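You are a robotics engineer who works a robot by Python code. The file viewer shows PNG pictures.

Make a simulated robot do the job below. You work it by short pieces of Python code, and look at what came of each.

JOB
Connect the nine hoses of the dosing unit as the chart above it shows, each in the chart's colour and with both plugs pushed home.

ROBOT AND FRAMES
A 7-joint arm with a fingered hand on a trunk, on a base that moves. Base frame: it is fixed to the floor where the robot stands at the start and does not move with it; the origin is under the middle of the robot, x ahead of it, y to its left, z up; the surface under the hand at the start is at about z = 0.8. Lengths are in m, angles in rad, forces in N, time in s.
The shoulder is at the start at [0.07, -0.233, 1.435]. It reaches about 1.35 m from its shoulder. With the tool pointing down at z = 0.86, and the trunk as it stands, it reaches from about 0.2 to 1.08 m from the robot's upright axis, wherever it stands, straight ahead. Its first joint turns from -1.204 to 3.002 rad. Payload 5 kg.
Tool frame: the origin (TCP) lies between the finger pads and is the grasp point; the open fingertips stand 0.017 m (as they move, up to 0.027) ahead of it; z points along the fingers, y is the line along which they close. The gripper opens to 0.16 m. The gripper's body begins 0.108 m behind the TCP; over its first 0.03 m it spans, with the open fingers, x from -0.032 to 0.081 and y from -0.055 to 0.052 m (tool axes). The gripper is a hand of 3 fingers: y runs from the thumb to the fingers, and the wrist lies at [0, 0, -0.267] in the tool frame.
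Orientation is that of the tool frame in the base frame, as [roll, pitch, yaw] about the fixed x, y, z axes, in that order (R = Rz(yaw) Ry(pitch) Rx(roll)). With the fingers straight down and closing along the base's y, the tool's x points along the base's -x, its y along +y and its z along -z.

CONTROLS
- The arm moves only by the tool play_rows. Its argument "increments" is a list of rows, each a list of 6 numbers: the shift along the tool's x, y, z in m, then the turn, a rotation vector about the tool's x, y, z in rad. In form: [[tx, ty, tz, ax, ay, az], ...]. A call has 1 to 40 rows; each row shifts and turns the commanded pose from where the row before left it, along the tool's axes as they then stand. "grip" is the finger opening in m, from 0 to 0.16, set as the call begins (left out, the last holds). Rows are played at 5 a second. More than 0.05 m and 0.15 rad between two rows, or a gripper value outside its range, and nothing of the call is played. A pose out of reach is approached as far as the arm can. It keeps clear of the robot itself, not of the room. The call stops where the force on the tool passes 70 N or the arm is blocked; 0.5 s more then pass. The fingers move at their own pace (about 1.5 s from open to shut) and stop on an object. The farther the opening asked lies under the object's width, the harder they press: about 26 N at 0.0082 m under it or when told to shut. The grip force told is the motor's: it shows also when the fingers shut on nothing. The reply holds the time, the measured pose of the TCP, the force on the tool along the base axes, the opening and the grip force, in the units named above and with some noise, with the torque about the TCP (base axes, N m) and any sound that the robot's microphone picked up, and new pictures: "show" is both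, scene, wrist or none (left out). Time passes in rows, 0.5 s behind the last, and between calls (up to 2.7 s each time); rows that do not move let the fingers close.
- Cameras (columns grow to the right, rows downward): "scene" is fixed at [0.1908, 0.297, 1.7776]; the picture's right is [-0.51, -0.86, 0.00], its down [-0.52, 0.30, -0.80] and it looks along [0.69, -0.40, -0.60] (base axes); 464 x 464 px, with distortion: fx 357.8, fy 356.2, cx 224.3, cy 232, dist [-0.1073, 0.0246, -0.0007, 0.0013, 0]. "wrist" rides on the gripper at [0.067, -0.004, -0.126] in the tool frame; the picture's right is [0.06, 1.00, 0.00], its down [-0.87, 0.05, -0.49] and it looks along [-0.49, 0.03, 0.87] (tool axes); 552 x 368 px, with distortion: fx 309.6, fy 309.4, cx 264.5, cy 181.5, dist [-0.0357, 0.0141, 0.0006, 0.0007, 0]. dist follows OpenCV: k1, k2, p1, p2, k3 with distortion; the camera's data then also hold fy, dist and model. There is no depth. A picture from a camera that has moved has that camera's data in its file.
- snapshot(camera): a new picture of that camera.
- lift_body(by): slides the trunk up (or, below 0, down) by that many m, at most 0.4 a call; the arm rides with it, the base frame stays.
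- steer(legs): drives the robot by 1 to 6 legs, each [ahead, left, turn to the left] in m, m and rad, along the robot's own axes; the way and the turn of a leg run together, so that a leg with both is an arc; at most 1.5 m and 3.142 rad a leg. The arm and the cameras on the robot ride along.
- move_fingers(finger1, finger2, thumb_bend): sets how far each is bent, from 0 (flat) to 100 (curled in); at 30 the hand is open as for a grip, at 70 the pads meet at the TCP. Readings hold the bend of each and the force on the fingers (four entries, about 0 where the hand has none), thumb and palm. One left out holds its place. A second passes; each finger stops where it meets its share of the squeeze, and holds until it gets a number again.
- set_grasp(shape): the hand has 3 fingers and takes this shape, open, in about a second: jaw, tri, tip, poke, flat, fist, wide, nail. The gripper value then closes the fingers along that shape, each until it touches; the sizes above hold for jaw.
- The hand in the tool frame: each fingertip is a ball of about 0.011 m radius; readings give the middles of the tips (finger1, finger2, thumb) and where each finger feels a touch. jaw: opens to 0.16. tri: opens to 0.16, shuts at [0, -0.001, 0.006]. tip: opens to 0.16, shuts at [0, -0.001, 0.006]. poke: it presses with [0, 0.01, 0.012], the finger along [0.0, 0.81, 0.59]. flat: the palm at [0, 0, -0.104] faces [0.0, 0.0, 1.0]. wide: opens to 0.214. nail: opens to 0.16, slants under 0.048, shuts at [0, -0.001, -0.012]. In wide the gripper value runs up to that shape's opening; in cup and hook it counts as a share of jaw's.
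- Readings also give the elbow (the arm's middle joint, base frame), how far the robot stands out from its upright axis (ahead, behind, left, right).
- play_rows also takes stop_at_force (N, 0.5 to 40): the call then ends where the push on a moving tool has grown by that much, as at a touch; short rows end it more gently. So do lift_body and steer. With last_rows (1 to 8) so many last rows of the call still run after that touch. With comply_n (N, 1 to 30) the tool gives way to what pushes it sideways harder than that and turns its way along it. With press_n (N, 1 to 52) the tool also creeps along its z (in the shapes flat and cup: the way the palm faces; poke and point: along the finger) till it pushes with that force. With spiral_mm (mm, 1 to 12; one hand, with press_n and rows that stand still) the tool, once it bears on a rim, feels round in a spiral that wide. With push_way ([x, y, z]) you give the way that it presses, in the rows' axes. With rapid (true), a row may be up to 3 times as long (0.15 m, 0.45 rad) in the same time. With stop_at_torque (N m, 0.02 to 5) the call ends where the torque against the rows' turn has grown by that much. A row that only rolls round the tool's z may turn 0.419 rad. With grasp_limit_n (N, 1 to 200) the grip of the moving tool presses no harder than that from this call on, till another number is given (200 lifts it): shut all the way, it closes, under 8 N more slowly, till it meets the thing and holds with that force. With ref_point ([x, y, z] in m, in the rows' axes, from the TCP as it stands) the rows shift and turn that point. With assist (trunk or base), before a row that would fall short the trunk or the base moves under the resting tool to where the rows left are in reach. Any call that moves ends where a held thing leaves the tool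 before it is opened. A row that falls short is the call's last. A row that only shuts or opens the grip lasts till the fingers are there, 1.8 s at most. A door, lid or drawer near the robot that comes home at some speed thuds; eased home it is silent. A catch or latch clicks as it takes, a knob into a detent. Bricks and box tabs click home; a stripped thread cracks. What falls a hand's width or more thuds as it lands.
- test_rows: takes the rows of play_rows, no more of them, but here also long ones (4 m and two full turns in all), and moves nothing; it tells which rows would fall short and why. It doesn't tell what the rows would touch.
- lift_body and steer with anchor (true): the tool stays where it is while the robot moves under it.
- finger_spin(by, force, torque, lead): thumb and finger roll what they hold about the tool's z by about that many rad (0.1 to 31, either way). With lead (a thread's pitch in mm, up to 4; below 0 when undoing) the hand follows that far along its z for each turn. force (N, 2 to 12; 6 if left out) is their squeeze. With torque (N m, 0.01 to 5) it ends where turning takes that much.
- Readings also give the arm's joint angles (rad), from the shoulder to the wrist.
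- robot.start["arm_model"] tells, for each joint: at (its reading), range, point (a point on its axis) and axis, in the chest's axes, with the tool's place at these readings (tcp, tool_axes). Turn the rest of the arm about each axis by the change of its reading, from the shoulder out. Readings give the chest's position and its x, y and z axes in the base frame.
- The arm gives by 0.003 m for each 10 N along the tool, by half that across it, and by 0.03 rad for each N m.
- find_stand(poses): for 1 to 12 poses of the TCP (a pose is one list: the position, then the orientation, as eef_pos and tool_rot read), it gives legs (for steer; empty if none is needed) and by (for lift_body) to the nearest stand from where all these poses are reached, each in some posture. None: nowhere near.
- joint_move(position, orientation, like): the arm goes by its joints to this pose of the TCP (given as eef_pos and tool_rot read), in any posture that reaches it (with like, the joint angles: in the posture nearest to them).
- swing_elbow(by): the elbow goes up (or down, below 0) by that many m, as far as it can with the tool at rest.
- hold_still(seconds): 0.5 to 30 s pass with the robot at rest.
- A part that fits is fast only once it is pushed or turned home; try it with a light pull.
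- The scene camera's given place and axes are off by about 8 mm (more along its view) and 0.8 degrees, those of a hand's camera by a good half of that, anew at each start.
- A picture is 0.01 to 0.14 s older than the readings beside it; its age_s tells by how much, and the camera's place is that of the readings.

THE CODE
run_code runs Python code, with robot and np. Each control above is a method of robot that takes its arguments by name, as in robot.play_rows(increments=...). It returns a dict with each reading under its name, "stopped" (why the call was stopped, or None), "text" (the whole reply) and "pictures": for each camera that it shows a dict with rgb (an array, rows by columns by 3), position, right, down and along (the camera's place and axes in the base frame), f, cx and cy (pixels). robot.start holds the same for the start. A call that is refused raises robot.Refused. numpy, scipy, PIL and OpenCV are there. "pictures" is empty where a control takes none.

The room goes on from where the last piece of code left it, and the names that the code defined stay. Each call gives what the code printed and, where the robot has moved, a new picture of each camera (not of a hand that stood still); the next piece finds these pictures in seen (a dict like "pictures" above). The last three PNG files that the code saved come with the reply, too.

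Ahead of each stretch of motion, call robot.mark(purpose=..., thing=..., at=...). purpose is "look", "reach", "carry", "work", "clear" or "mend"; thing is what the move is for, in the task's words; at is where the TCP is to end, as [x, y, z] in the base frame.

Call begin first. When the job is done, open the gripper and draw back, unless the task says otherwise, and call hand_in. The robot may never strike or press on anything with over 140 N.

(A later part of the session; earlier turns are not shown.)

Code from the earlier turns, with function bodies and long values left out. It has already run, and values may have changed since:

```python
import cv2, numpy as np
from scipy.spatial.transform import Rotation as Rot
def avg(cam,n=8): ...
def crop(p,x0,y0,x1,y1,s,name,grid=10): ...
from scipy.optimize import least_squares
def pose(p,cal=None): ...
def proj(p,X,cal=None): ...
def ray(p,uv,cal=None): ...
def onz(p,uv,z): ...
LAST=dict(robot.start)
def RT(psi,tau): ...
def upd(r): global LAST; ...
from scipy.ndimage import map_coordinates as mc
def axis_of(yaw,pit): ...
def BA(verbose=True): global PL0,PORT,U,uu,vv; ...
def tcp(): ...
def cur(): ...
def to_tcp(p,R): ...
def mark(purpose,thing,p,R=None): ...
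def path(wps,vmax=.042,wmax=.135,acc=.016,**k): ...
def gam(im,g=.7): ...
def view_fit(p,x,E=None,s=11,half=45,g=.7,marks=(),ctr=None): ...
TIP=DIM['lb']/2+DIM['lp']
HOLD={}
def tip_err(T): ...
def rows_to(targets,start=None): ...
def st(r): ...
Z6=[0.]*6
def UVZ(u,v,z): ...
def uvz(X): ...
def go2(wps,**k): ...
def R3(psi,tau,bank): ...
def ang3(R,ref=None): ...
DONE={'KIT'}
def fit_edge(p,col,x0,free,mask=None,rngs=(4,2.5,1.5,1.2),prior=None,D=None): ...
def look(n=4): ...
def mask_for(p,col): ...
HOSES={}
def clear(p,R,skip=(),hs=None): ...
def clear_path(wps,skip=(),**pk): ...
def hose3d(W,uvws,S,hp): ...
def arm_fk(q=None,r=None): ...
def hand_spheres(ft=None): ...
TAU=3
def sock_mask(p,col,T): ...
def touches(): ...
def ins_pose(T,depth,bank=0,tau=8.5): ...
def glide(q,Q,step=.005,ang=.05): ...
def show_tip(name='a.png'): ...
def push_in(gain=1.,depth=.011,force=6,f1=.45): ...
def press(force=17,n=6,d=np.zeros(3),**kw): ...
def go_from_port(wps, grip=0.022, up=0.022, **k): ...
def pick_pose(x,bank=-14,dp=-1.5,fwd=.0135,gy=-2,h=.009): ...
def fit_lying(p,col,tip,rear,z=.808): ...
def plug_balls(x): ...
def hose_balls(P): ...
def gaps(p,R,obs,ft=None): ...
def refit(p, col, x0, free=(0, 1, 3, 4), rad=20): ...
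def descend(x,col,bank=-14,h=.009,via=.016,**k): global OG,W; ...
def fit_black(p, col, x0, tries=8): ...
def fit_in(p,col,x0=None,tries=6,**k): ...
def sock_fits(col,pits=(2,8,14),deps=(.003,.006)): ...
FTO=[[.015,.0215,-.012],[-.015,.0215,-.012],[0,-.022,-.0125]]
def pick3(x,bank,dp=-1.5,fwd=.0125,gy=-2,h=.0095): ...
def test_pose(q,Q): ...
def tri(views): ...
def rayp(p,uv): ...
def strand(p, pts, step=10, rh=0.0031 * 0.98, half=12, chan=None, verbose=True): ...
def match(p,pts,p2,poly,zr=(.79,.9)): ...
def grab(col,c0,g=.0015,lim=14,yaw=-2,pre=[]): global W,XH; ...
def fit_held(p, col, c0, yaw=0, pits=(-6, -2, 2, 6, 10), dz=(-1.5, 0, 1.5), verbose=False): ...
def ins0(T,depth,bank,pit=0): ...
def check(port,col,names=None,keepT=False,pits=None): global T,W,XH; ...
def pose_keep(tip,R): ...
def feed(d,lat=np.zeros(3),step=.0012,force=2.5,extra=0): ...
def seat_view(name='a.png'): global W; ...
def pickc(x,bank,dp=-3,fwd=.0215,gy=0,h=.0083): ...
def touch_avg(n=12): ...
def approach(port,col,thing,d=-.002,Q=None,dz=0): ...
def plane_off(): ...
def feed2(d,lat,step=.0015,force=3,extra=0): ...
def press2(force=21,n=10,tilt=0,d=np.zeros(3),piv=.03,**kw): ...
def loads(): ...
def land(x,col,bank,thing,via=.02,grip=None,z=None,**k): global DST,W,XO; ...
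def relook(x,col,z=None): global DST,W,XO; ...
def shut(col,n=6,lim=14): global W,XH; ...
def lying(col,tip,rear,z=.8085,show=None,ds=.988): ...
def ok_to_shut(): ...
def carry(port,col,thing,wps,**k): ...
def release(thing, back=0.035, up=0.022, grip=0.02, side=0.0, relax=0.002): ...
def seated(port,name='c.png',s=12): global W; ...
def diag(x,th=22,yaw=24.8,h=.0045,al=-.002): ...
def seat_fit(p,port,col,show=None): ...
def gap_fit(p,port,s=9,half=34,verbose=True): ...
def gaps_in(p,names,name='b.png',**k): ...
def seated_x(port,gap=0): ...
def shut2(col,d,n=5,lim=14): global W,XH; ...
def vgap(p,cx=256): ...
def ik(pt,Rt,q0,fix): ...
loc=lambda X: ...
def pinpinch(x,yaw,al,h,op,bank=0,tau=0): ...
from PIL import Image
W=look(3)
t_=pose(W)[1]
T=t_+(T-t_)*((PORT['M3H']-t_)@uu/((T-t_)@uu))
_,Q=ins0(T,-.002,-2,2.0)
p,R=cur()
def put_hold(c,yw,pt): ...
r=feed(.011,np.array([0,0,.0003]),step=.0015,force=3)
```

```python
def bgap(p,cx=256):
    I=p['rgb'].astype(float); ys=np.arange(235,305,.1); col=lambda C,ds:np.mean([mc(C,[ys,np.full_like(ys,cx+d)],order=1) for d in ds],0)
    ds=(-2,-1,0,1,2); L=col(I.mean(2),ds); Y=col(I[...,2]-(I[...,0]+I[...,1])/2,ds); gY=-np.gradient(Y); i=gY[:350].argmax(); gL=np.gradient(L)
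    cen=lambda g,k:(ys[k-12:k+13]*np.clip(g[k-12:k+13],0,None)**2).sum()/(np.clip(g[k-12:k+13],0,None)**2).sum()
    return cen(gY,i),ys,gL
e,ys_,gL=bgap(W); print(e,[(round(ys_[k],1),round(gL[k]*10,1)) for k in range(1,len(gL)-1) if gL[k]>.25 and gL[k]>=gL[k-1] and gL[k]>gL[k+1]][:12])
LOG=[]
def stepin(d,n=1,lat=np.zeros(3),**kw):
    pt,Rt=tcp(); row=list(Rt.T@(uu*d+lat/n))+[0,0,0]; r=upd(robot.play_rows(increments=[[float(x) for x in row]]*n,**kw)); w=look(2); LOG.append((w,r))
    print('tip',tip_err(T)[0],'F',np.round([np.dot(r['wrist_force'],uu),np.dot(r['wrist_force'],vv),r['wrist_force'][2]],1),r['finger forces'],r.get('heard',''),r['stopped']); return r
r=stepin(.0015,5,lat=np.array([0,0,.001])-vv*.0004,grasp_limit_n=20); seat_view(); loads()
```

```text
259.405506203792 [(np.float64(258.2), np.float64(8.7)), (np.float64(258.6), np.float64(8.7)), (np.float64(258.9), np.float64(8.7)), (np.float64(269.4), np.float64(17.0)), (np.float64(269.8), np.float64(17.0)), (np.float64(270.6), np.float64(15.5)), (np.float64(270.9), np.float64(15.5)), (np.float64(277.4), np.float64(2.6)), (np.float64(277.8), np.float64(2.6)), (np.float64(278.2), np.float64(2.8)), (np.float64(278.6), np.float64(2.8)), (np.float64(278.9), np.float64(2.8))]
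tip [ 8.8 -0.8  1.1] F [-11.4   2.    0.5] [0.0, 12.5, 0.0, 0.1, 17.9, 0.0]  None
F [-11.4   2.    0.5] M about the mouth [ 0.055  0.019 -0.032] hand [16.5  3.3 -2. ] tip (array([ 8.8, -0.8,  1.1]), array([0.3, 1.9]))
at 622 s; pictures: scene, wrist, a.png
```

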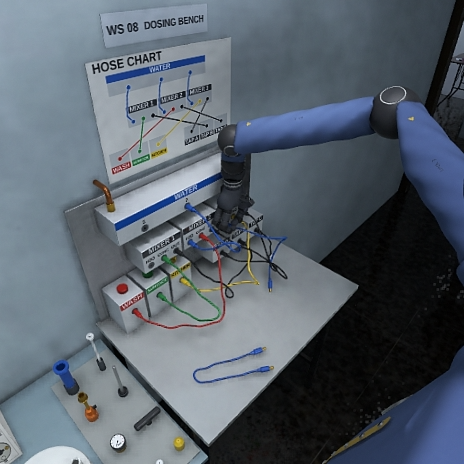

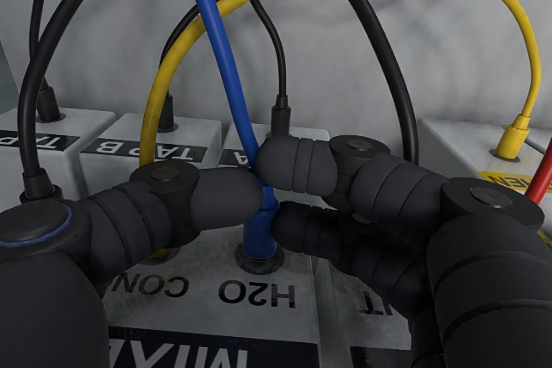

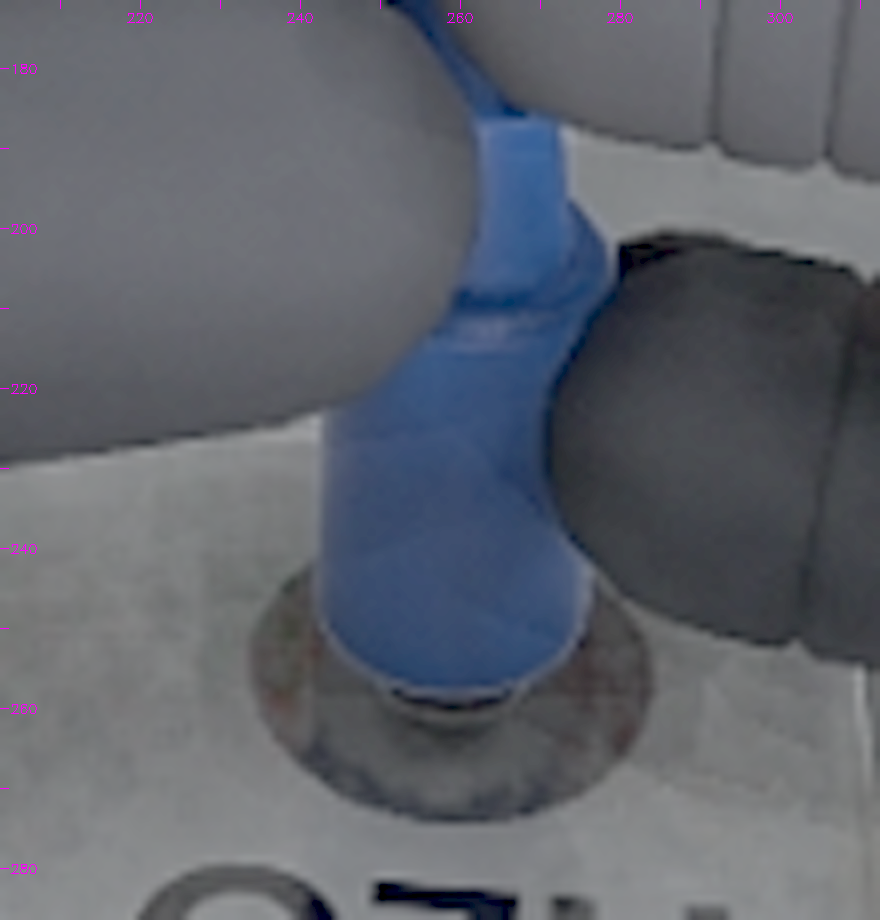

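```python
def bgap(p):
    I=p['rgb'].astype(float); cx=proj(p,T)[0][0]; ys=np.arange(235,305,.1); col=lambda C,ds:np.mean([mc(C,[ys,np.full_like(ys,cx+d)],order=1) for d in ds],0)
    ds=(-2,-1,0,1,2); L=col(I.mean(2),ds); Y=col(I[...,2]-(I[...,0]+I[...,1])/2,ds); gY=-np.gradient(Y); i=gY[:300].argmax(); gL=np.convolve(np.gradient(L),np.ones(9)/9,'same')
    j=i+45+gL[i+45:i+200].argmax()
    cen=lambda g,k:(ys[k-12:k+13]*np.clip(g[k-12:k+13],0,None)**2).sum()/(np.clip(g[k-12:k+13],0,None)**2).sum()
    a,b=cen(gY,i),cen(gL,j); return round(a,2),round(b,2),round(b-a,2)
print(bgap(W))
r=stepin(.00125,2,lat=vv*.0003); print(bgap(LOG[-1][0]))
for i in range(16):
    if 'snap' in str(r.get('heard','')) or np.dot(r['wrist_force'],uu)<-23: break
    r=stepin(.0005); print('   ',bgap(LOG[-1][0]))
seat_view(); loads(); print(touches())
```

```text
(np.float64(258.4), np.float64(274.53), np.float64(16.13))
tip [12.5 -1.9  0.9] F [-13.6   1.    0.5] [0.0, 11.4, 0.1, 0.0, 18.5, 0.1]  None
(np.float64(258.06), np.float64(272.83), np.float64(14.77))
tip [11.4 -2.2 -0.6] F [-11.7  -0.9   0.6] [0.0, 11.5, 0.1, 0.0, 19.0, 0.0]  None
    (np.float64(258.4), np.float64(270.71), np.float64(12.31))
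tip [11.9 -2.1 -0.5] F [-9.5  0.1  1. ] [0.0, 11.4, 0.0, 0.0, 19.4, 0.0]  None
    (np.float64(257.68), np.float64(269.52), np.float64(11.84))
tip [13.9 -1.1 -1. ] F [-10.2  -0.1   1.5] [0.0, 12.0, 0.0, 0.1, 18.5, 0.1] snap None
    (np.float64(258.18), np.float64(269.45), np.float64(11.27))
F [-10.2  -0.1   1.5] M about the mouth [-0.014  0.05  -0.012] hand [16.4  3.3 -2. ] tip (array([13.9, -1.1, -1. ]), array([0.2, 1.9]))
[None, [-21.3, 6.7, -1.3], [-31.3, -4.4, -3.0]]
at 625 s; pictures: scene, wrist, a.png
```

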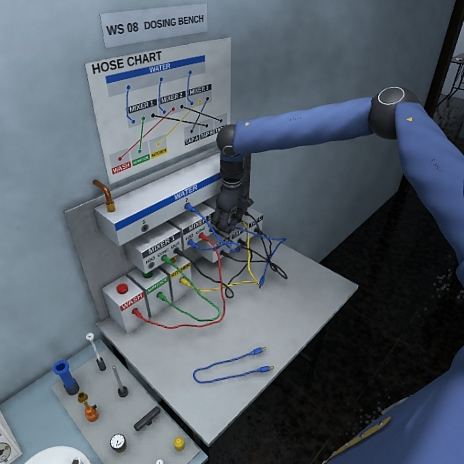

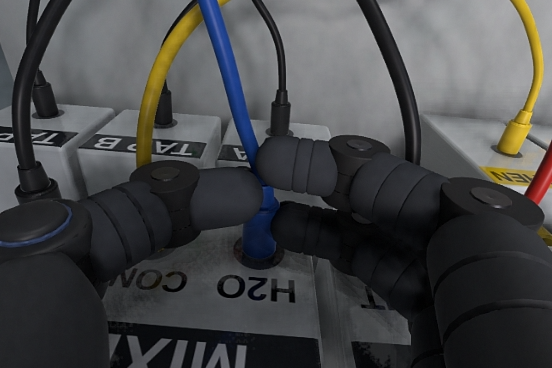

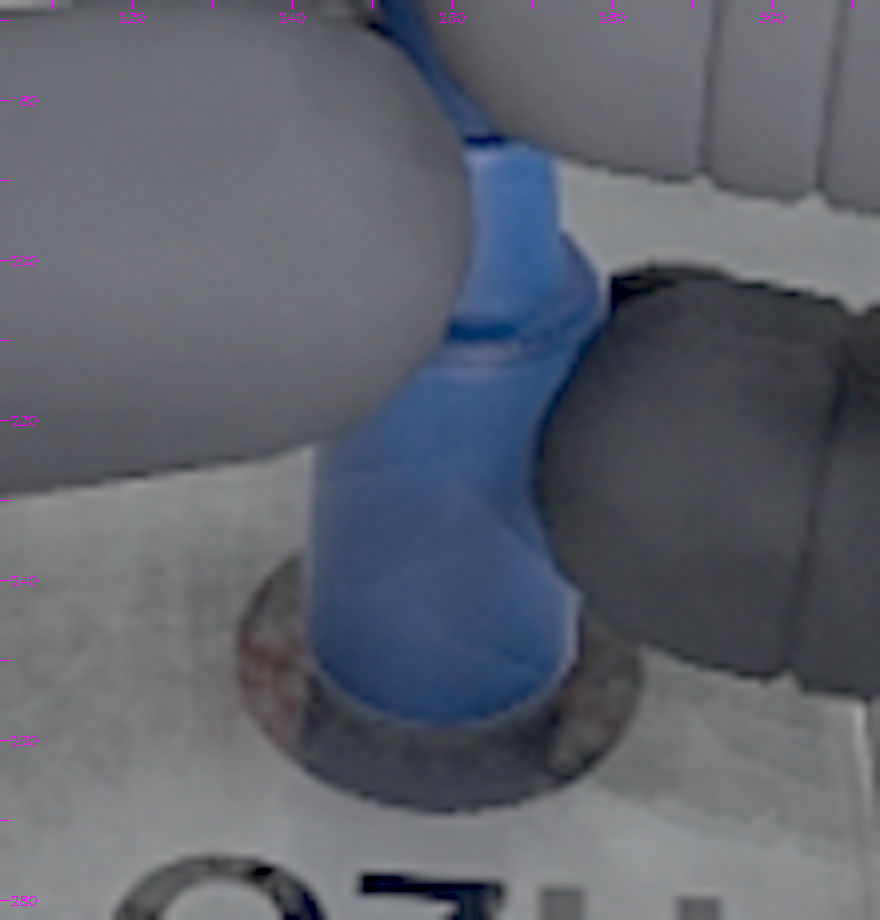

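```python
W=look(6); print(bgap(W))
press2(21,6,tilt=0,d=[0,0,.0005]); W=look(6); print(bgap(W)); seat_view(); loads()
```

```text
(np.float64(258.44), np.float64(269.45), np.float64(11.01))
None | t 626.4 F(u,v,z) [-22.   -0.2   1.7] mean [-19.15, -3.96, 1.33] ff [0.0, 12.6, 0.0, 0.1, 24.9, 0.0] []
  moved [ 1.  -0.6  0.9] [None, [-19.7, 6.8, -1.0], [-30.4, -5.2, -3.4]] (6, 'palm-water')
(np.float64(257.39), np.float64(266.53), np.float64(9.14))
F [-19.5   1.4   1.3] M about the mouth [ 0.016  0.099 -0.103] hand [16.4  3.2 -2. ] tip (array([14.9, -1.7, -0.2]), array([0.2, 1.8]))
at 626 s; pictures: scene, wrist, a.png
```

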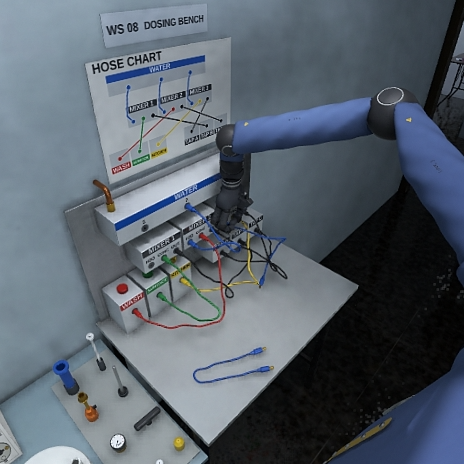

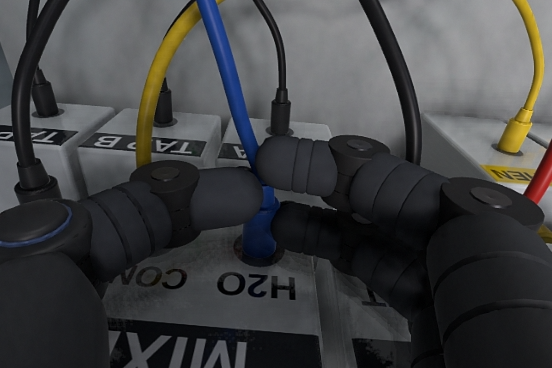

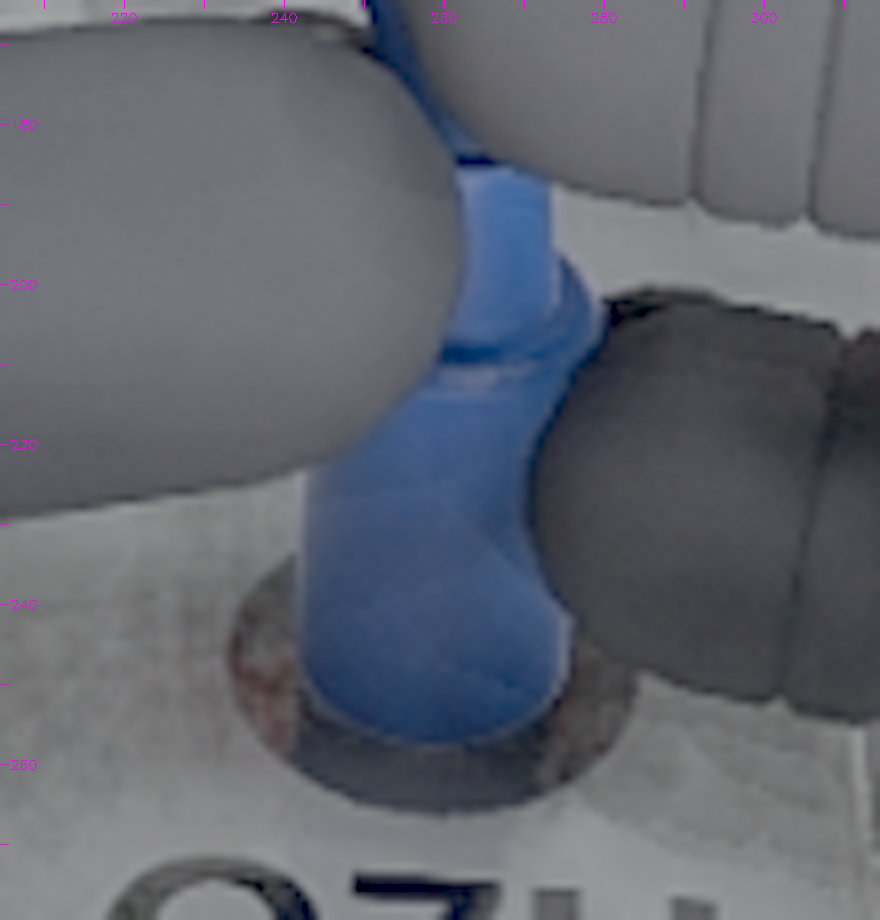

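```python
DONE.add('M3H'); release('blue hose plug in Mixer 3 H2O')
W=look(4); gaps_in(W,['M3H','M3C','M2O','TA','TB'],'a.png')
S=avg('scene',8); crop(gam(S['rgb']),215,215,315,315,10,'b.png')
```

```text
None | t 628.6 F(u,v,z) [-0.3 -0.2  0.7] mean None ff [0.0, 0.0, 0.0, 0.0, 0.1, 0.0] []
M3H gap mm 0.19 view angle 44 dist 0.19 edges 46 57 res 0.2 [ 0.1 -0.9  0.2  0.8  1.2 -0.1]
M3C gap mm 0.06 view angle 46 dist 0.2 edges 38 23 res 0.18 [ 0.5 -1.   0.1 -0.1  0.2  0.1]
M2O failed IndexError('index -1 is out of bounds for axis 0 with size 0')
TA gap mm -0.01 view angle 63 dist 0.3 edges 33 32 res 0.13 [ 0.1 -0.4 -0.   0.9  1.4 -0. ]
TB gap mm 1.52 view angle 64 dist 0.32 edges 35 33 res 0.18 [ 0.7 -0.6  1.5 -1.1 -0.5  0. ]
at 629 s; pictures: scene, wrist, b.png
```

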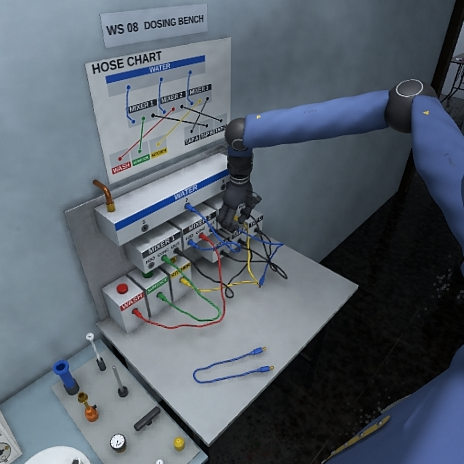

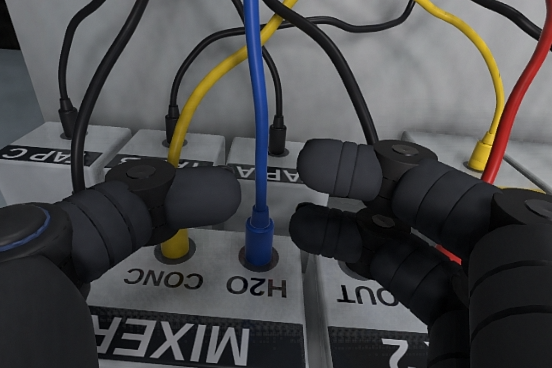

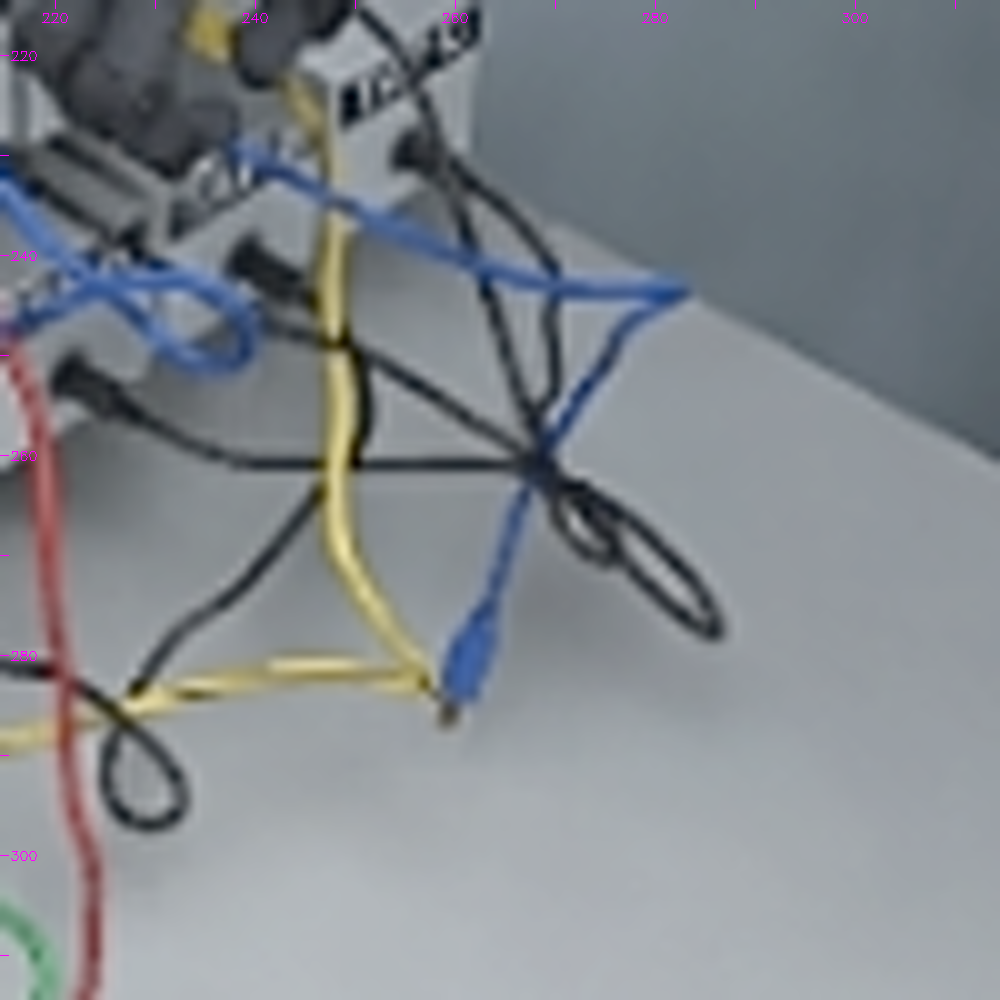

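```python
print(FTO,LAST['fingertips'],uvz(np.array(S['position'])))
for px in[(240,231),(262,241),(283,243),(277,247),(268,261),(263,274),(259,287)]:
    print(px,[uvz(onz(S,[px],z)).tolist() for z in(1.05,1.0,.95,.9,.85,.803)])
HS=hand_spheres(); HOSES['B1']=[(-.04,-.11,1.027),(-.1,-.115,1.03),(-.17,-.12,1.035),(-.25,-.125,1.05),(-.245,-.11,1.0),(-.235,-.085,.93),(-.24,-.07,.88)]
p,R=cur(); wps=[(p-uu*.04+[0,0,.05],16,3,0),(UVZ(-.27,-.075,1.13),45,0,0)]
print(clear_path(wps))
mark('reach','free plug of the blue hose',UVZ(-.24,-.075,.9))
r=go2(wps,vmax=.04,settle=1)
W=look(4); S=avg('scene',8)
Image.fromarray(gam(W['rgb'])).resize((1104,736),Image.LANCZOS).save('a.png'); crop(gam(S['rgb']),215,215,315,315,10,'b.png')
```

```text
[[0.015, 0.0215, -0.012], [-0.015, 0.0215, -0.012], [0, -0.022, -0.0125]] [[0.0151, 0.0203, -0.0118], [-0.0145, 0.0203, -0.012], [0.0006, -0.0224, -0.0133]] [-0.7265  0.6394  1.7776]
(240, 231) [[-0.1027, -0.087, 1.05], [-0.0599, -0.1365, 1.0], [-0.017, -0.1859, 0.95], [0.0259, -0.2353, 0.9], [0.0687, -0.2848, 0.85], [0.109, -0.3313, 0.803]]
(262, 241) [[-0.1898, -0.0969, 1.05], [-0.1529, -0.147, 1.0], [-0.116, -0.1971, 0.95], [-0.0791, -0.2472, 0.9], [-0.0422, -0.2973, 0.85], [-0.0076, -0.3445, 0.803]]
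(283, 243) [[-0.245, -0.136, 1.05], [-0.2119, -0.1888, 1.0], [-0.1788, -0.2416, 0.95], [-0.1458, -0.2944, 0.9], [-0.1127, -0.3472, 0.85], [-0.0816, -0.3968, 0.803]]
(277, 247) [[-0.2434, -0.1064, 1.05], [-0.2102, -0.1572, 1.0], [-0.177, -0.208, 0.95], [-0.1438, -0.2588, 0.9], [-0.1106, -0.3096, 0.85], [-0.0794, -0.3573, 0.803]]
(268, 261) [[-0.2643, -0.0346, 1.05], [-0.2325, -0.0804, 1.0], [-0.2007, -0.1263, 0.95], [-0.169, -0.1721, 0.9], [-0.1372, -0.218, 0.85], [-0.1073, -0.2611, 0.803]]
(263, 274) [[-0.2891, 0.0197, 1.05], [-0.259, -0.0225, 1.0], [-0.229, -0.0646, 0.95], [-0.1989, -0.1067, 0.9], [-0.1688, -0.1488, 0.85], [-0.1406, -0.1884, 0.803]]
(259, 287) [[-0.3141, 0.0678, 1.05], [-0.2857, 0.029, 1.0], [-0.2574, -0.0099, 0.95], [-0.229, -0.0487, 0.9], [-0.2007, -0.0875, 0.85], [-0.174, -0.124, 0.803]]
(9, {'table': (253, 'f1', 0), 'unit': (43, 'palm-water', 0), 'plugs': (32, 'f2-M3H', 0), 'blue': (61, 'f2', 5), 'K2': (161, 'f2', 0), 'grn': (206, 'f2', 0), 'K1': (64, 'th', 0), 'red': (67, 'f2', 0), 'yel': (43, 'th', 0), 'K3': (38, 'f2', 0), 'B1': (28, 'th', 0)})
10 rows; err mm [-0.6  0.8  0.1] ang [45.4 -0.2  0.1] | None t 631.4 F [-0.5, 0.4, -1.0] ff [0.0, 0.0, 0.1, 0.1, 0.1, 0.0]
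at 631 s; pictures: scene, wrist, a.png, b.png
```

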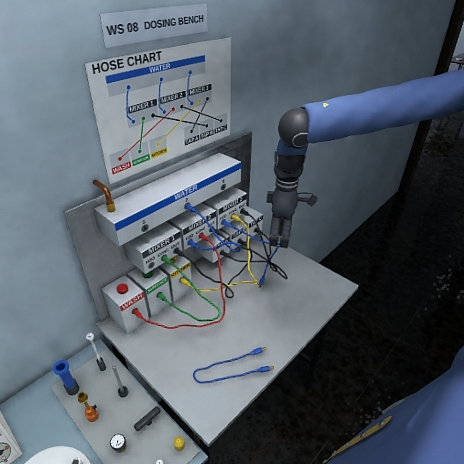

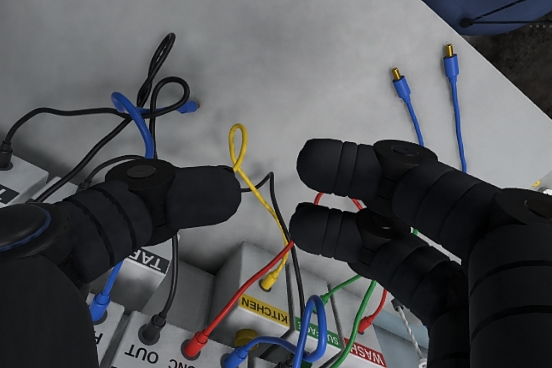

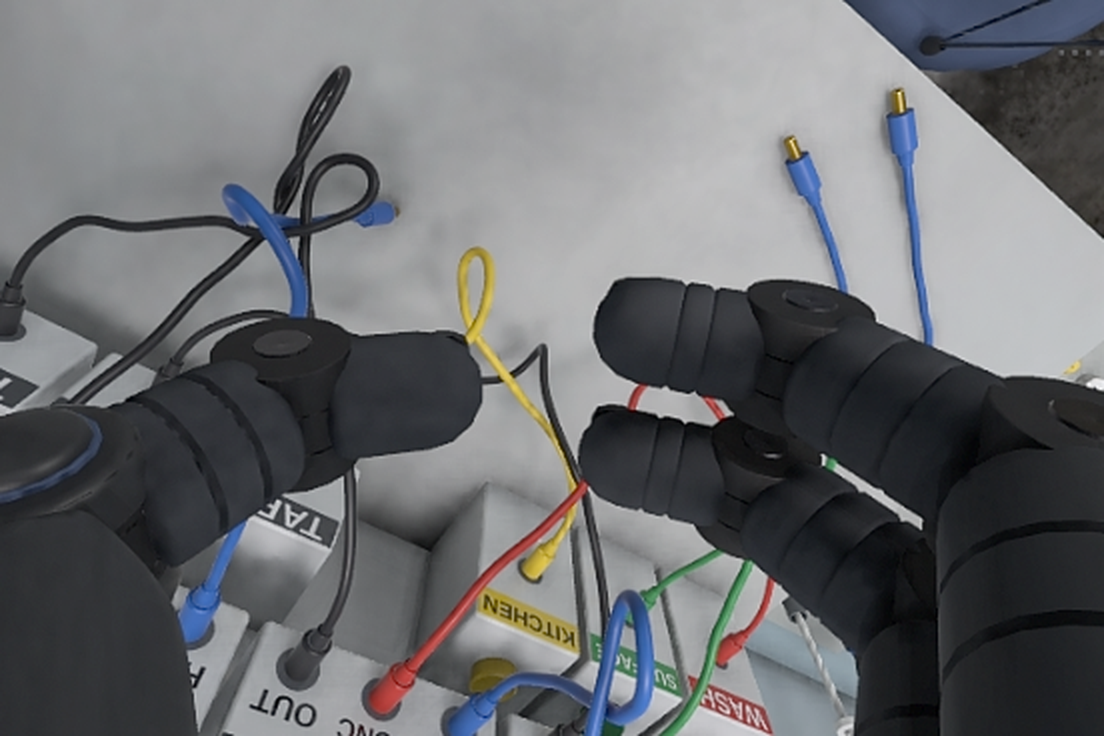

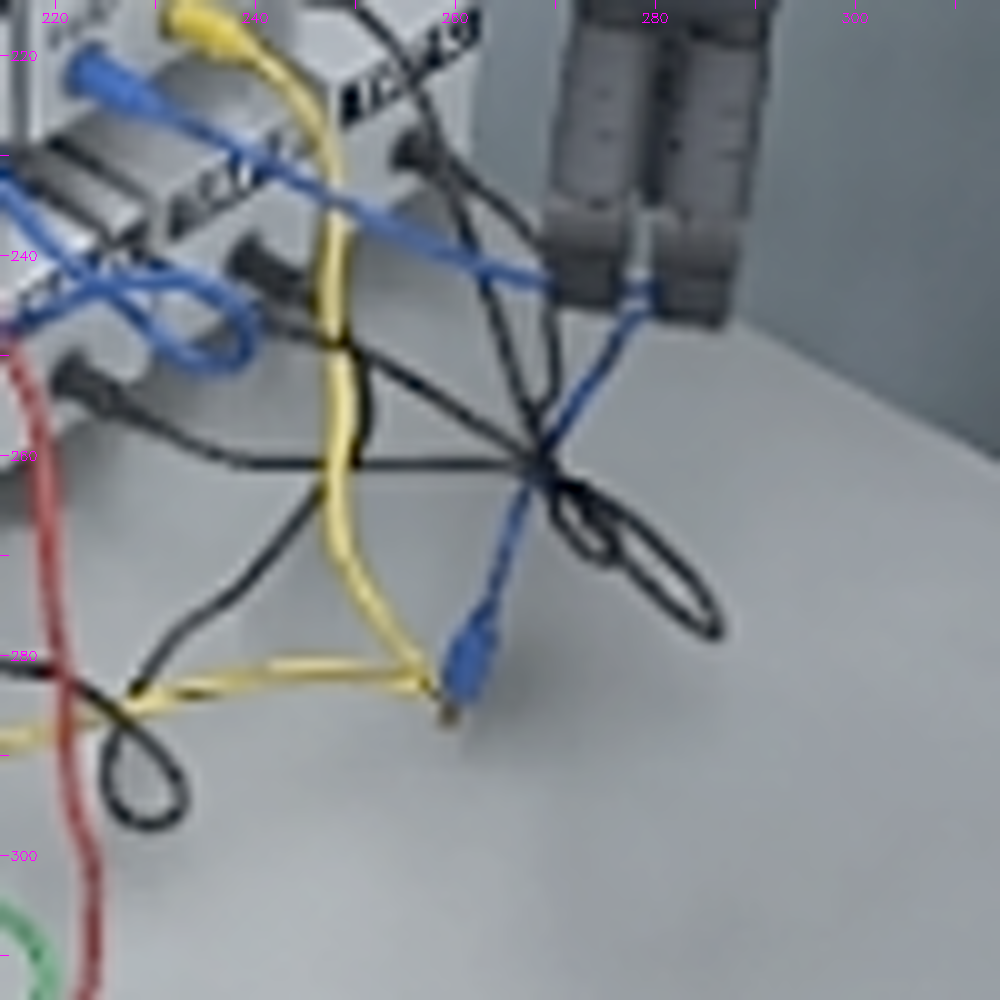

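```python
W=look(8); Image.fromarray(gam(crop(W,95,25,255,175,7,None),.6)).save('a.png')
def tri2(W,a,S,b):
    t1,d1=ray(W,[a]); t2,d2=ray(S,[b]); d1=d1[0]/np.linalg.norm(d1[0]); d2=d2[0]/np.linalg.norm(d2[0]); s=np.linalg.lstsq(np.stack([d1,-d2],1),t2-t1,rcond=None)[0]
    X=t1+d1*s[0]; return X,np.linalg.norm(X-t2-d2*s[1])
for a_,b_ in[((199,105),(259,286.5)),((181,107),(263,274)),((117,97),(283,243))]:
    X,e=tri2(W,a_,S,b_); print(uvz(X),round(e*1000,1))
for n,a_,b_ in[('yel tip',(238,124),(259,283)),('tip A',(172,34),(286,277)),('tip B',(187,88),(275,269))]:
    X,e=tri2(W,a_,S,b_); print(n,uvz(X),round(e*1000,1))
```

```text
[-0.1751 -0.1229  0.807 ] 0.5
[-0.1801 -0.1388  0.8618] 3.7
[-0.2235 -0.168   1.0199] 1.4
yel tip [-0.2085 -0.0723  0.8886] 1.7
tip A [-0.2491 -0.1826  0.8646] 1.6
tip B [-0.2234 -0.138   0.9201] 1.7
at 631 s; pictures: a.png
```

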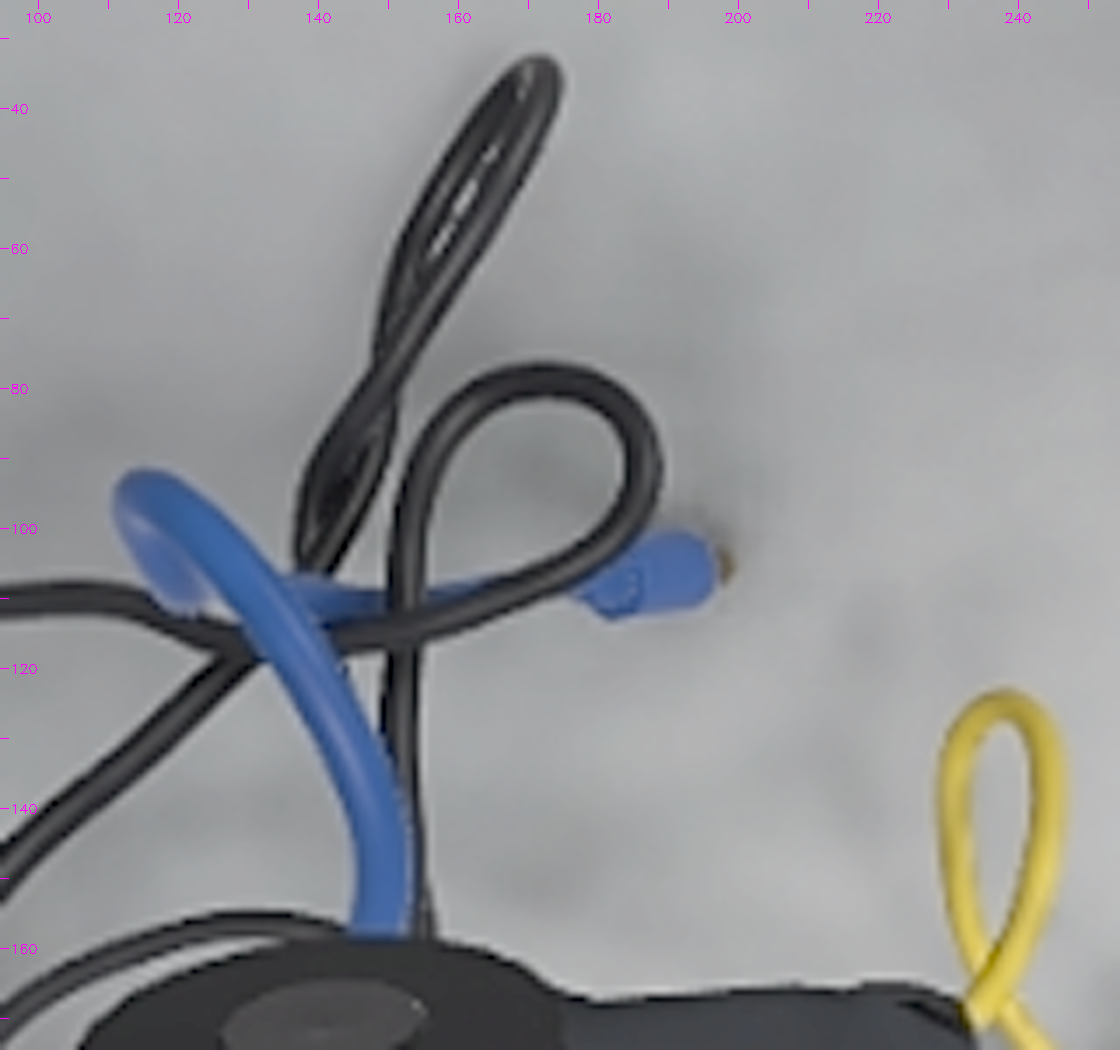

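```python
sK3=[(246,248),(255,252),(268,260),(274,266),(276,269),(273,270),(270,266),(268,260),(270,250),(270,240),(262,232)]
print('K3'); k3=hose3d(W,[(154,155),(152,130),(152,105),(157,86),(171,78),(184,86),(184,99),(170,110),(152,116),(130,116),(105,110)],S,sK3)
sK1=[(225,255),(238,260),(255,261),(268,261),(276,264),(284,272),(286,277),(283,277),(275,270),(268,260),(264,248),(260,234)]
print('K1'); k1=hose3d(W,[(139,100),(148,82),(160,52),(171,35),(166,55),(152,78),(146,98),(125,122)],S,sK1)
sB=[(240,231),(262,241),(283,243),(277,247),(268,261),(263,274)]
print('B1'); b1=hose3d(W,[(150,155),(144,125),(130,105),(116,95),(119,107),(140,110),(162,109)],S,sB)
```

```text
K3
(154, 155) [-0.2002 -0.1279  1.0262] 0.1
(152, 130) [-0.1927 -0.1428  0.9778] 0.1
(152, 105) [-0.1867 -0.1612  0.9165] 0.7
(157, 86) [-0.2051 -0.1659  0.9098] 1.8
(171, 78) [-0.2185 -0.158   0.904 ] 0.7
(184, 86) [-0.2241 -0.1413  0.9217] 0.0
(184, 99) [-0.2178 -0.1343  0.9369] 0.1
(170, 110) [-0.1954 -0.1424  0.9244] 0.1
(152, 116) [-0.18   -0.1552  0.9257] 0.1
(130, 116) [-0.1699 -0.1735  0.9302] 0.0
(105, 110) [-0.1644 -0.1959  0.9347] 1.9
K1
(139, 100) [-0.1855 -0.1742  0.9193] 3.5
(148, 82) [-0.2045 -0.175   0.9117] 1.3
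(160, 52) [-0.2352 -0.1784  0.9026] 2.4
(171, 35) [-0.2545 -0.1767  0.8977] 3.4
(166, 55) [-0.2356 -0.1723  0.9013] 1.0
(152, 78) [-0.2097 -0.1736  0.9096] 0.9
(146, 98) [-0.1901 -0.1694  0.9164] 1.8
(125, 122) [-0.1616 -0.1753  0.9312] 1.8
B1
(150, 155) [-0.2029 -0.1297  1.0335] 0.4
(144, 125) [-0.2234 -0.1415  1.037 ] 0.3
(130, 105) [-0.2203 -0.1595  1.0141] 0.1
(116, 95) [-0.2224 -0.1702  1.0157] 0.1
(119, 107) [-0.1998 -0.1729  0.9846] 0.0
(140, 110) [-0.2219 -0.1515  1.0165] 0.1
(162, 109) [-0.2462 -0.1341  1.0515] 0.1
at 631 s; pictures: none, as the robot has not moved
```

```python
HOSES['K3']=[(-.037,-.05,1.027),(-.061,-.0545,1.012),(-.085,-.064,.998),(-.106,-.082,.978),(-.128,-.117,.952),(-.175,-.155,.92),(-.205,-.162,.908),(-.222,-.15,.912),(-.22,-.137,.927),(-.195,-.142,.927),(-.17,-.1735,.93),(-.15,-.22,.915),(-.10,-.28,.89),(-.037,-.3,.888)]
HOSES['B1']=[(-.04,-.11,1.027),(-.1,-.113,1.028),(-.16,-.12,1.03),(-.203,-.13,1.033),(-.223,-.145,1.033),(-.2235,-.168,1.018),(-.2,-.173,.985),(-.19,-.168,.94),(-.183,-.15,.89)]
tipX=UVZ(-.1745,-.1235,.8012); a_=UVZ(-.1795,-.139,.853)-tipX; a_=-a_/np.linalg.norm(a_); x0=np.r_[tipX-a_*TIP,np.arctan2(a_[1],a_[0]),np.arcsin(a_[2])]
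o=fit_edge(W,'B',x0,range(5),mask=mask_for(W,'B'),rngs=(3,2,1.5,1.2),prior=lambda y:np.r_[((y[:3]+axis_of(*y[3:])*TIP)[2]-.8012)/.001,(axis_of(*y[3:])-a_)/.1])
XS=o[0].copy(); A=axis_of(*XS[3:]); print(uvz(XS[:3]),uvz(XS[:3]+A*TIP),np.round([A@uu,A@vv,A[2]],3),o[2:])
Image.fromarray(view_fit(W,o[0],o[1],s=14,half=30,g=.55)).save('a.png')
print(proj(S,XS[:3]+A*TIP),proj(S,XS[:3]-A*.0236))
```

```text
[-0.1723 -0.1355  0.8286] [-0.1698 -0.1268  0.8012] [ 0.086  0.301 -0.95 ] (0.15590438002438134, 13)
[[258.57534913 286.38070267]] [[263.08914368 275.37736804]]
at 631 s; pictures: a.png
```

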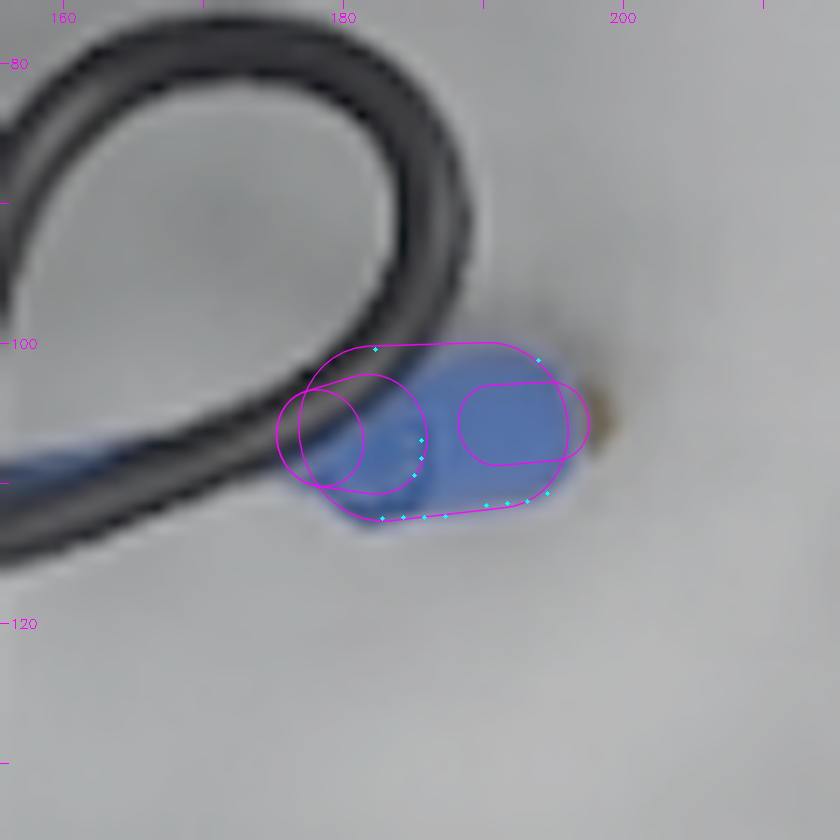

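```python
def grasp_up(x,up0,dp=0,off=(.022,-.001,-.005),gy=0):
    a=axis_of(*x[3:5]); up=up0-a*(a@up0); up/=np.linalg.norm(up); F=np.stack([a,np.cross(up,a),up],1)
    Hh=F@Rot.from_euler('z',-gy,degrees=True).as_matrix(); return x[:3]-F@np.array(off),Hh@RT(0,TAU+dp)
a_=uu*.1+vv*.34+np.array([0,0,-.935]); a_/=np.linalg.norm(a_); XS=np.r_[UVZ(-.171,-.124,.8012)-a_*TIP,np.arctan2(a_[1],a_[0]),np.arcsin(a_[2])]
FT3=[[.015,.0265,-.012],[-.015,.0265,-.012],[0,-.027,-.0125]]; HS3=hand_spheres(FT3); HS=HS3
for az in(0,15,25,35,50):
    for dp in(3,9):
        G,Rg=grasp_up(XS,-uu*np.cos(np.radians(az))+vv*np.sin(np.radians(az)),dp); best={}
        for s_ in np.linspace(0,.12,7):
            for k,v in clear(G-Rg[:,2]*s_,Rg).items():
                if k not in best or v[0]<best[k][0]: best[k]=v+(round(s_,2),)
        print(az,dp,np.round(ang3(Rg,170),0),{k:v for k,v in best.items() if v[0]<25})
```

```text
0 3 [196. -90. -20.] {'table': (-3, 'f2', np.float64(0.0)), 'K1': (-11, 'f1', np.float64(0.06)), 'yel': (3, 'th', np.float64(0.0))}
0 9 [196. -84. -20.] {'table': (2, 'f2', np.float64(0.0)), 'K1': (-13, 'f1', np.float64(0.04)), 'yel': (1, 'th', np.float64(0.0))}
15 3 [181. -84. -21.] {'table': (1, 'f2', np.float64(0.0)), 'K1': (-12, 'f1', np.float64(0.0)), 'yel': (-12, 'th', np.float64(0.0))}
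15 9 [181. -78. -21.] {'table': (5, 'f2', np.float64(0.0)), 'K1': (-15, 'f1', np.float64(0.0)), 'yel': (-15, 'th', np.float64(0.0))}
25 3 [171. -81. -21.] {'table': (4, 'f2', np.float64(0.0)), 'K1': (-13, 'f1', np.float64(0.0)), 'yel': (-14, 'th', np.float64(0.0))}
25 9 [171. -75. -21.] {'table': (7, 'f2', np.float64(0.0)), 'K1': (-18, 'f1', np.float64(0.0)), 'yel': (-19, 'th', np.float64(0.0))}
35 3 [161. -78. -20.] {'table': (7, 'f2', np.float64(0.0)), 'K1': (-7, 'f1', np.float64(0.0)), 'yel': (-17, 'th', np.float64(0.0))}
35 9 [161. -72. -20.] {'table': (8, 'f2', np.float64(0.0)), 'K1': (-11, 'f1', np.float64(0.0)), 'yel': (-17, 'th', np.float64(0.0))}
50 3 [146. -73. -18.] {'table': (10, 'f2', np.float64(0.0)), 'K2': (18, 'th', np.float64(0.0)), 'K1': (3, 'f1', np.float64(0.0)), 'yel': (-19, 'th', np.float64(0.0))}
50 9 [146. -67. -18.] {'table': (12, 'f2', np.float64(0.0)), 'K2': (18, 'th', np.float64(0.0)), 'K1': (-1, 'f1', np.float64(0.0)), 'yel': (-13, 'th', np.float64(0.0))}
at 631 s; pictures: none, as the robot has not moved
```

```python
def grasp_R(x,Rg,al=-.0218,lat=-.001,h=.005):
    B=Rg@RT(0,TAU).T; a=axis_of(*x[3:5]); return x[:3]+a*al+B[:,1]*(-lat)+B[:,2]*h
for ang in[(176,-76,-10),(171,-75,-12),(181,-78,-10),(176,-72,-10)]:
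    Rg=R3(*ang); G=grasp_R(XS,Rg); B=Rg@RT(0,TAU).T; a=B.T@axis_of(*XS[3:]); best={}
    for s_ in np.linspace(0,.12,7):
        for k,v in clear(G-Rg[:,2]*s_,Rg).items():
            if k not in best or v[0]<best[k][0]: best[k]=v+(round(float(s_),2),)
    print(ang,uvz(G),'plug yaw/pitch in hand',np.degrees([np.arctan2(a[1],a[0]),np.arcsin(a[2])]).round(1),{k:v for k,v in best.items() if v[0]<25})
ag=(176,-76,-10); Rg=R3(*ag); G=grasp_R(XS,Rg)
wps=[(UVZ(-.33,-.075,1.03),105,-25,0),(G-Rg[:,2]*.13+[0,0,.01],170,-70,-8),(G-Rg[:,2]*.06,)+ag]
print(clear_path(wps)); rows,poses=path(wps); print(len(rows),robot.test_rows(increments=rows+rows_to([(G,Rg)],start=poses[-1]))['text'])
```

```text
(176, -76, -10) [-0.1811 -0.1406  0.8493] plug yaw/pitch in hand [-10.9  -9.6] {'table': (16, 'f2', 0.0), 'K1': (-14, 'f1', 0.0), 'yel': (-8, 'th', 0.0), 'B1': (23, 'f1', 0.0)}
(171, -75, -12) [-0.181  -0.1403  0.8494] plug yaw/pitch in hand [-8.7 -8.9] {'table': (14, 'f2', 0.0), 'K1': (-16, 'f1', 0.0), 'yel': (-12, 'th', 0.0), 'B1': (24, 'f1', 0.0)}
(181, -78, -10) [-0.1811 -0.1411  0.8492] plug yaw/pitch in hand [-10.9  -9.4] {'table': (15, 'f2', 0.0), 'K1': (-15, 'f1', 0.0), 'yel': (-6, 'th', 0.0), 'B1': (23, 'f1', 0.0)}
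(176, -72, -10) [-0.181  -0.1407  0.8497] plug yaw/pitch in hand [-11.  -13.6] {'table': (17, 'f2', 0.0), 'K1': (-15, 'f1', 0.0), 'yel': (-12, 'th', 0.0), 'B1': (22, 'f1', 0.02)}
(23, {'table': (30, 'f2', 22), 'unit': (214, 'th-TA', 22), 'plugs': (164, 'th-TA', 22), 'blue': (64, 'palm', 9), 'K2': (88, 'th', 22), 'grn': (158, 'th', 22), 'K1': (-7, 'f1', 22), 'red': (125, 'th', 22), 'yel': (4, 'th', 22), 'K3': (30, 'f1', 22), 'B1': (48, 'f1', 22)})
23 would fall short: row 16, 17, 18, 19, 20, 21, 22, 23, 24 (row 16: joint 3, 5 at its end (1 is at the shoulder); short by 0.006 m and 0.07 rad; another posture of the arm reaches the last pose; with assist the robot looks for a place from which the rows are in reach)
fingertips at the last pose, as now bent (base frame): [[0.931, -0.33, 0.862], [0.924, -0.324, 0.833], [0.929, -0.285, 0.855]]
at 631 s; pictures: scene, wrist
```

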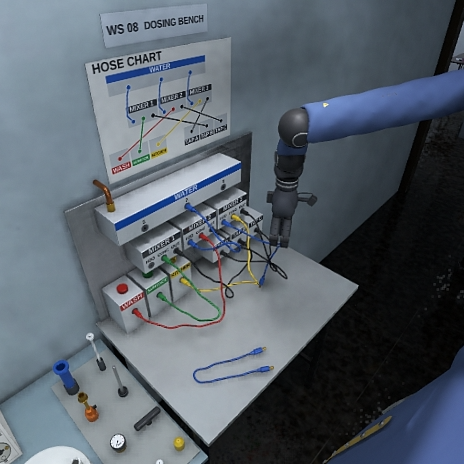

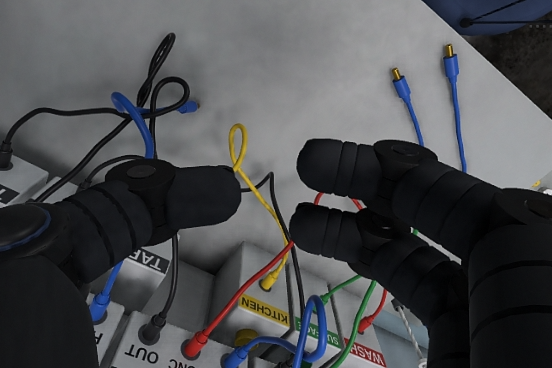

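```python
AM=robot.start['arm_model']
RNG=np.array(AM['range'])
def ik(p,R,q0,dz=0,w=.02):
    pt,Rt=to_tcp(p,R); pt=pt-[0,0,dz]
    def f(q):
        J,Q=arm_fk(q); return np.r_[(J[-1]-pt)*10,Rot.from_matrix(Rt.T@Q).as_rotvec()*2,(q-q0)*w]
    s=least_squares(f,np.clip(q0,RNG[:,0]+.03,RNG[:,1]-.03),bounds=(RNG[:,0]+.02,RNG[:,1]-.02)); 
    return s.x,np.linalg.norm(s.fun[:6])
J,Q=arm_fk(); print(J[-1]-tcp()[0],Rot.from_matrix(Q.T@tcp()[1]).magnitude())
rs=np.random.RandomState(0); sol=[]
for i in range(60):
    q,e=ik(G,Rg,rs.uniform(RNG[:,0],RNG[:,1]),w=.003)
    if e<.01: sol.append(q)
sol=sorted(sol,key=lambda q:q[2])
for q in sol[::2]:
    J,_=arm_fk(q); print(q.round(2),'elbow',J[3].round(2),'wrist',uvz(J[4]).round(2),uvz(J[5]).round(2),'margin',np.minimum(q-RNG[:,0],RNG[:,1]-q).min().round(2))
```

```text
[-0.00522399  0.00309064  0.0054723 ] 0.005551680373520581
[ 0.85  0.95 -1.74  1.89  0.94 -0.78  2.69] elbow [ 0.44 -0.67  1.12] wrist [-0.5  -0.1   0.89] [-0.42 -0.07  0.91] margin 0.31
[ 0.56  0.94 -1.34  1.9   0.81 -0.71  2.58] elbow [ 0.38 -0.66  1.06] wrist [-0.51 -0.09  0.89] [-0.42 -0.07  0.91] margin 0.42
[ 0.41  0.9  -1.13  1.91  0.73 -0.68  2.51] elbow [ 0.35 -0.65  1.02] wrist [-0.51 -0.08  0.89] [-0.42 -0.07  0.91] margin 0.49
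[ 0.24  0.82 -0.87  1.92  0.62 -0.63  2.42] elbow [ 0.3  -0.62  0.97] wrist [-0.51 -0.08  0.89] [-0.42 -0.07  0.91] margin 0.58
[-0.07  0.35 -0.19  1.93  0.17 -0.53  2.05] elbow [ 0.18 -0.42  0.83] wrist [-0.51 -0.05  0.89] [-0.42 -0.07  0.91] margin 0.58
[ 0.06 -0.38  0.56  1.92 -0.48 -0.59  1.52] elbow [ 0.24 -0.04  0.84] wrist [-0.5  -0.03  0.88] [-0.42 -0.07  0.91] margin 0.02
[ 0.06 -0.38  0.56  1.92 -0.48 -0.59  1.52] elbow [ 0.24 -0.04  0.84] wrist [-0.5  -0.03  0.88] [-0.42 -0.07  0.91] margin 0.02
[ 0.06 -0.38  0.56  1.92 -0.48 -0.59  1.52] elbow [ 0.24 -0.04  0.84] wrist [-0.5  -0.03  0.88] [-0.42 -0.07  0.91] margin 0.02
at 631 s; pictures: none, as the robot has not moved
```

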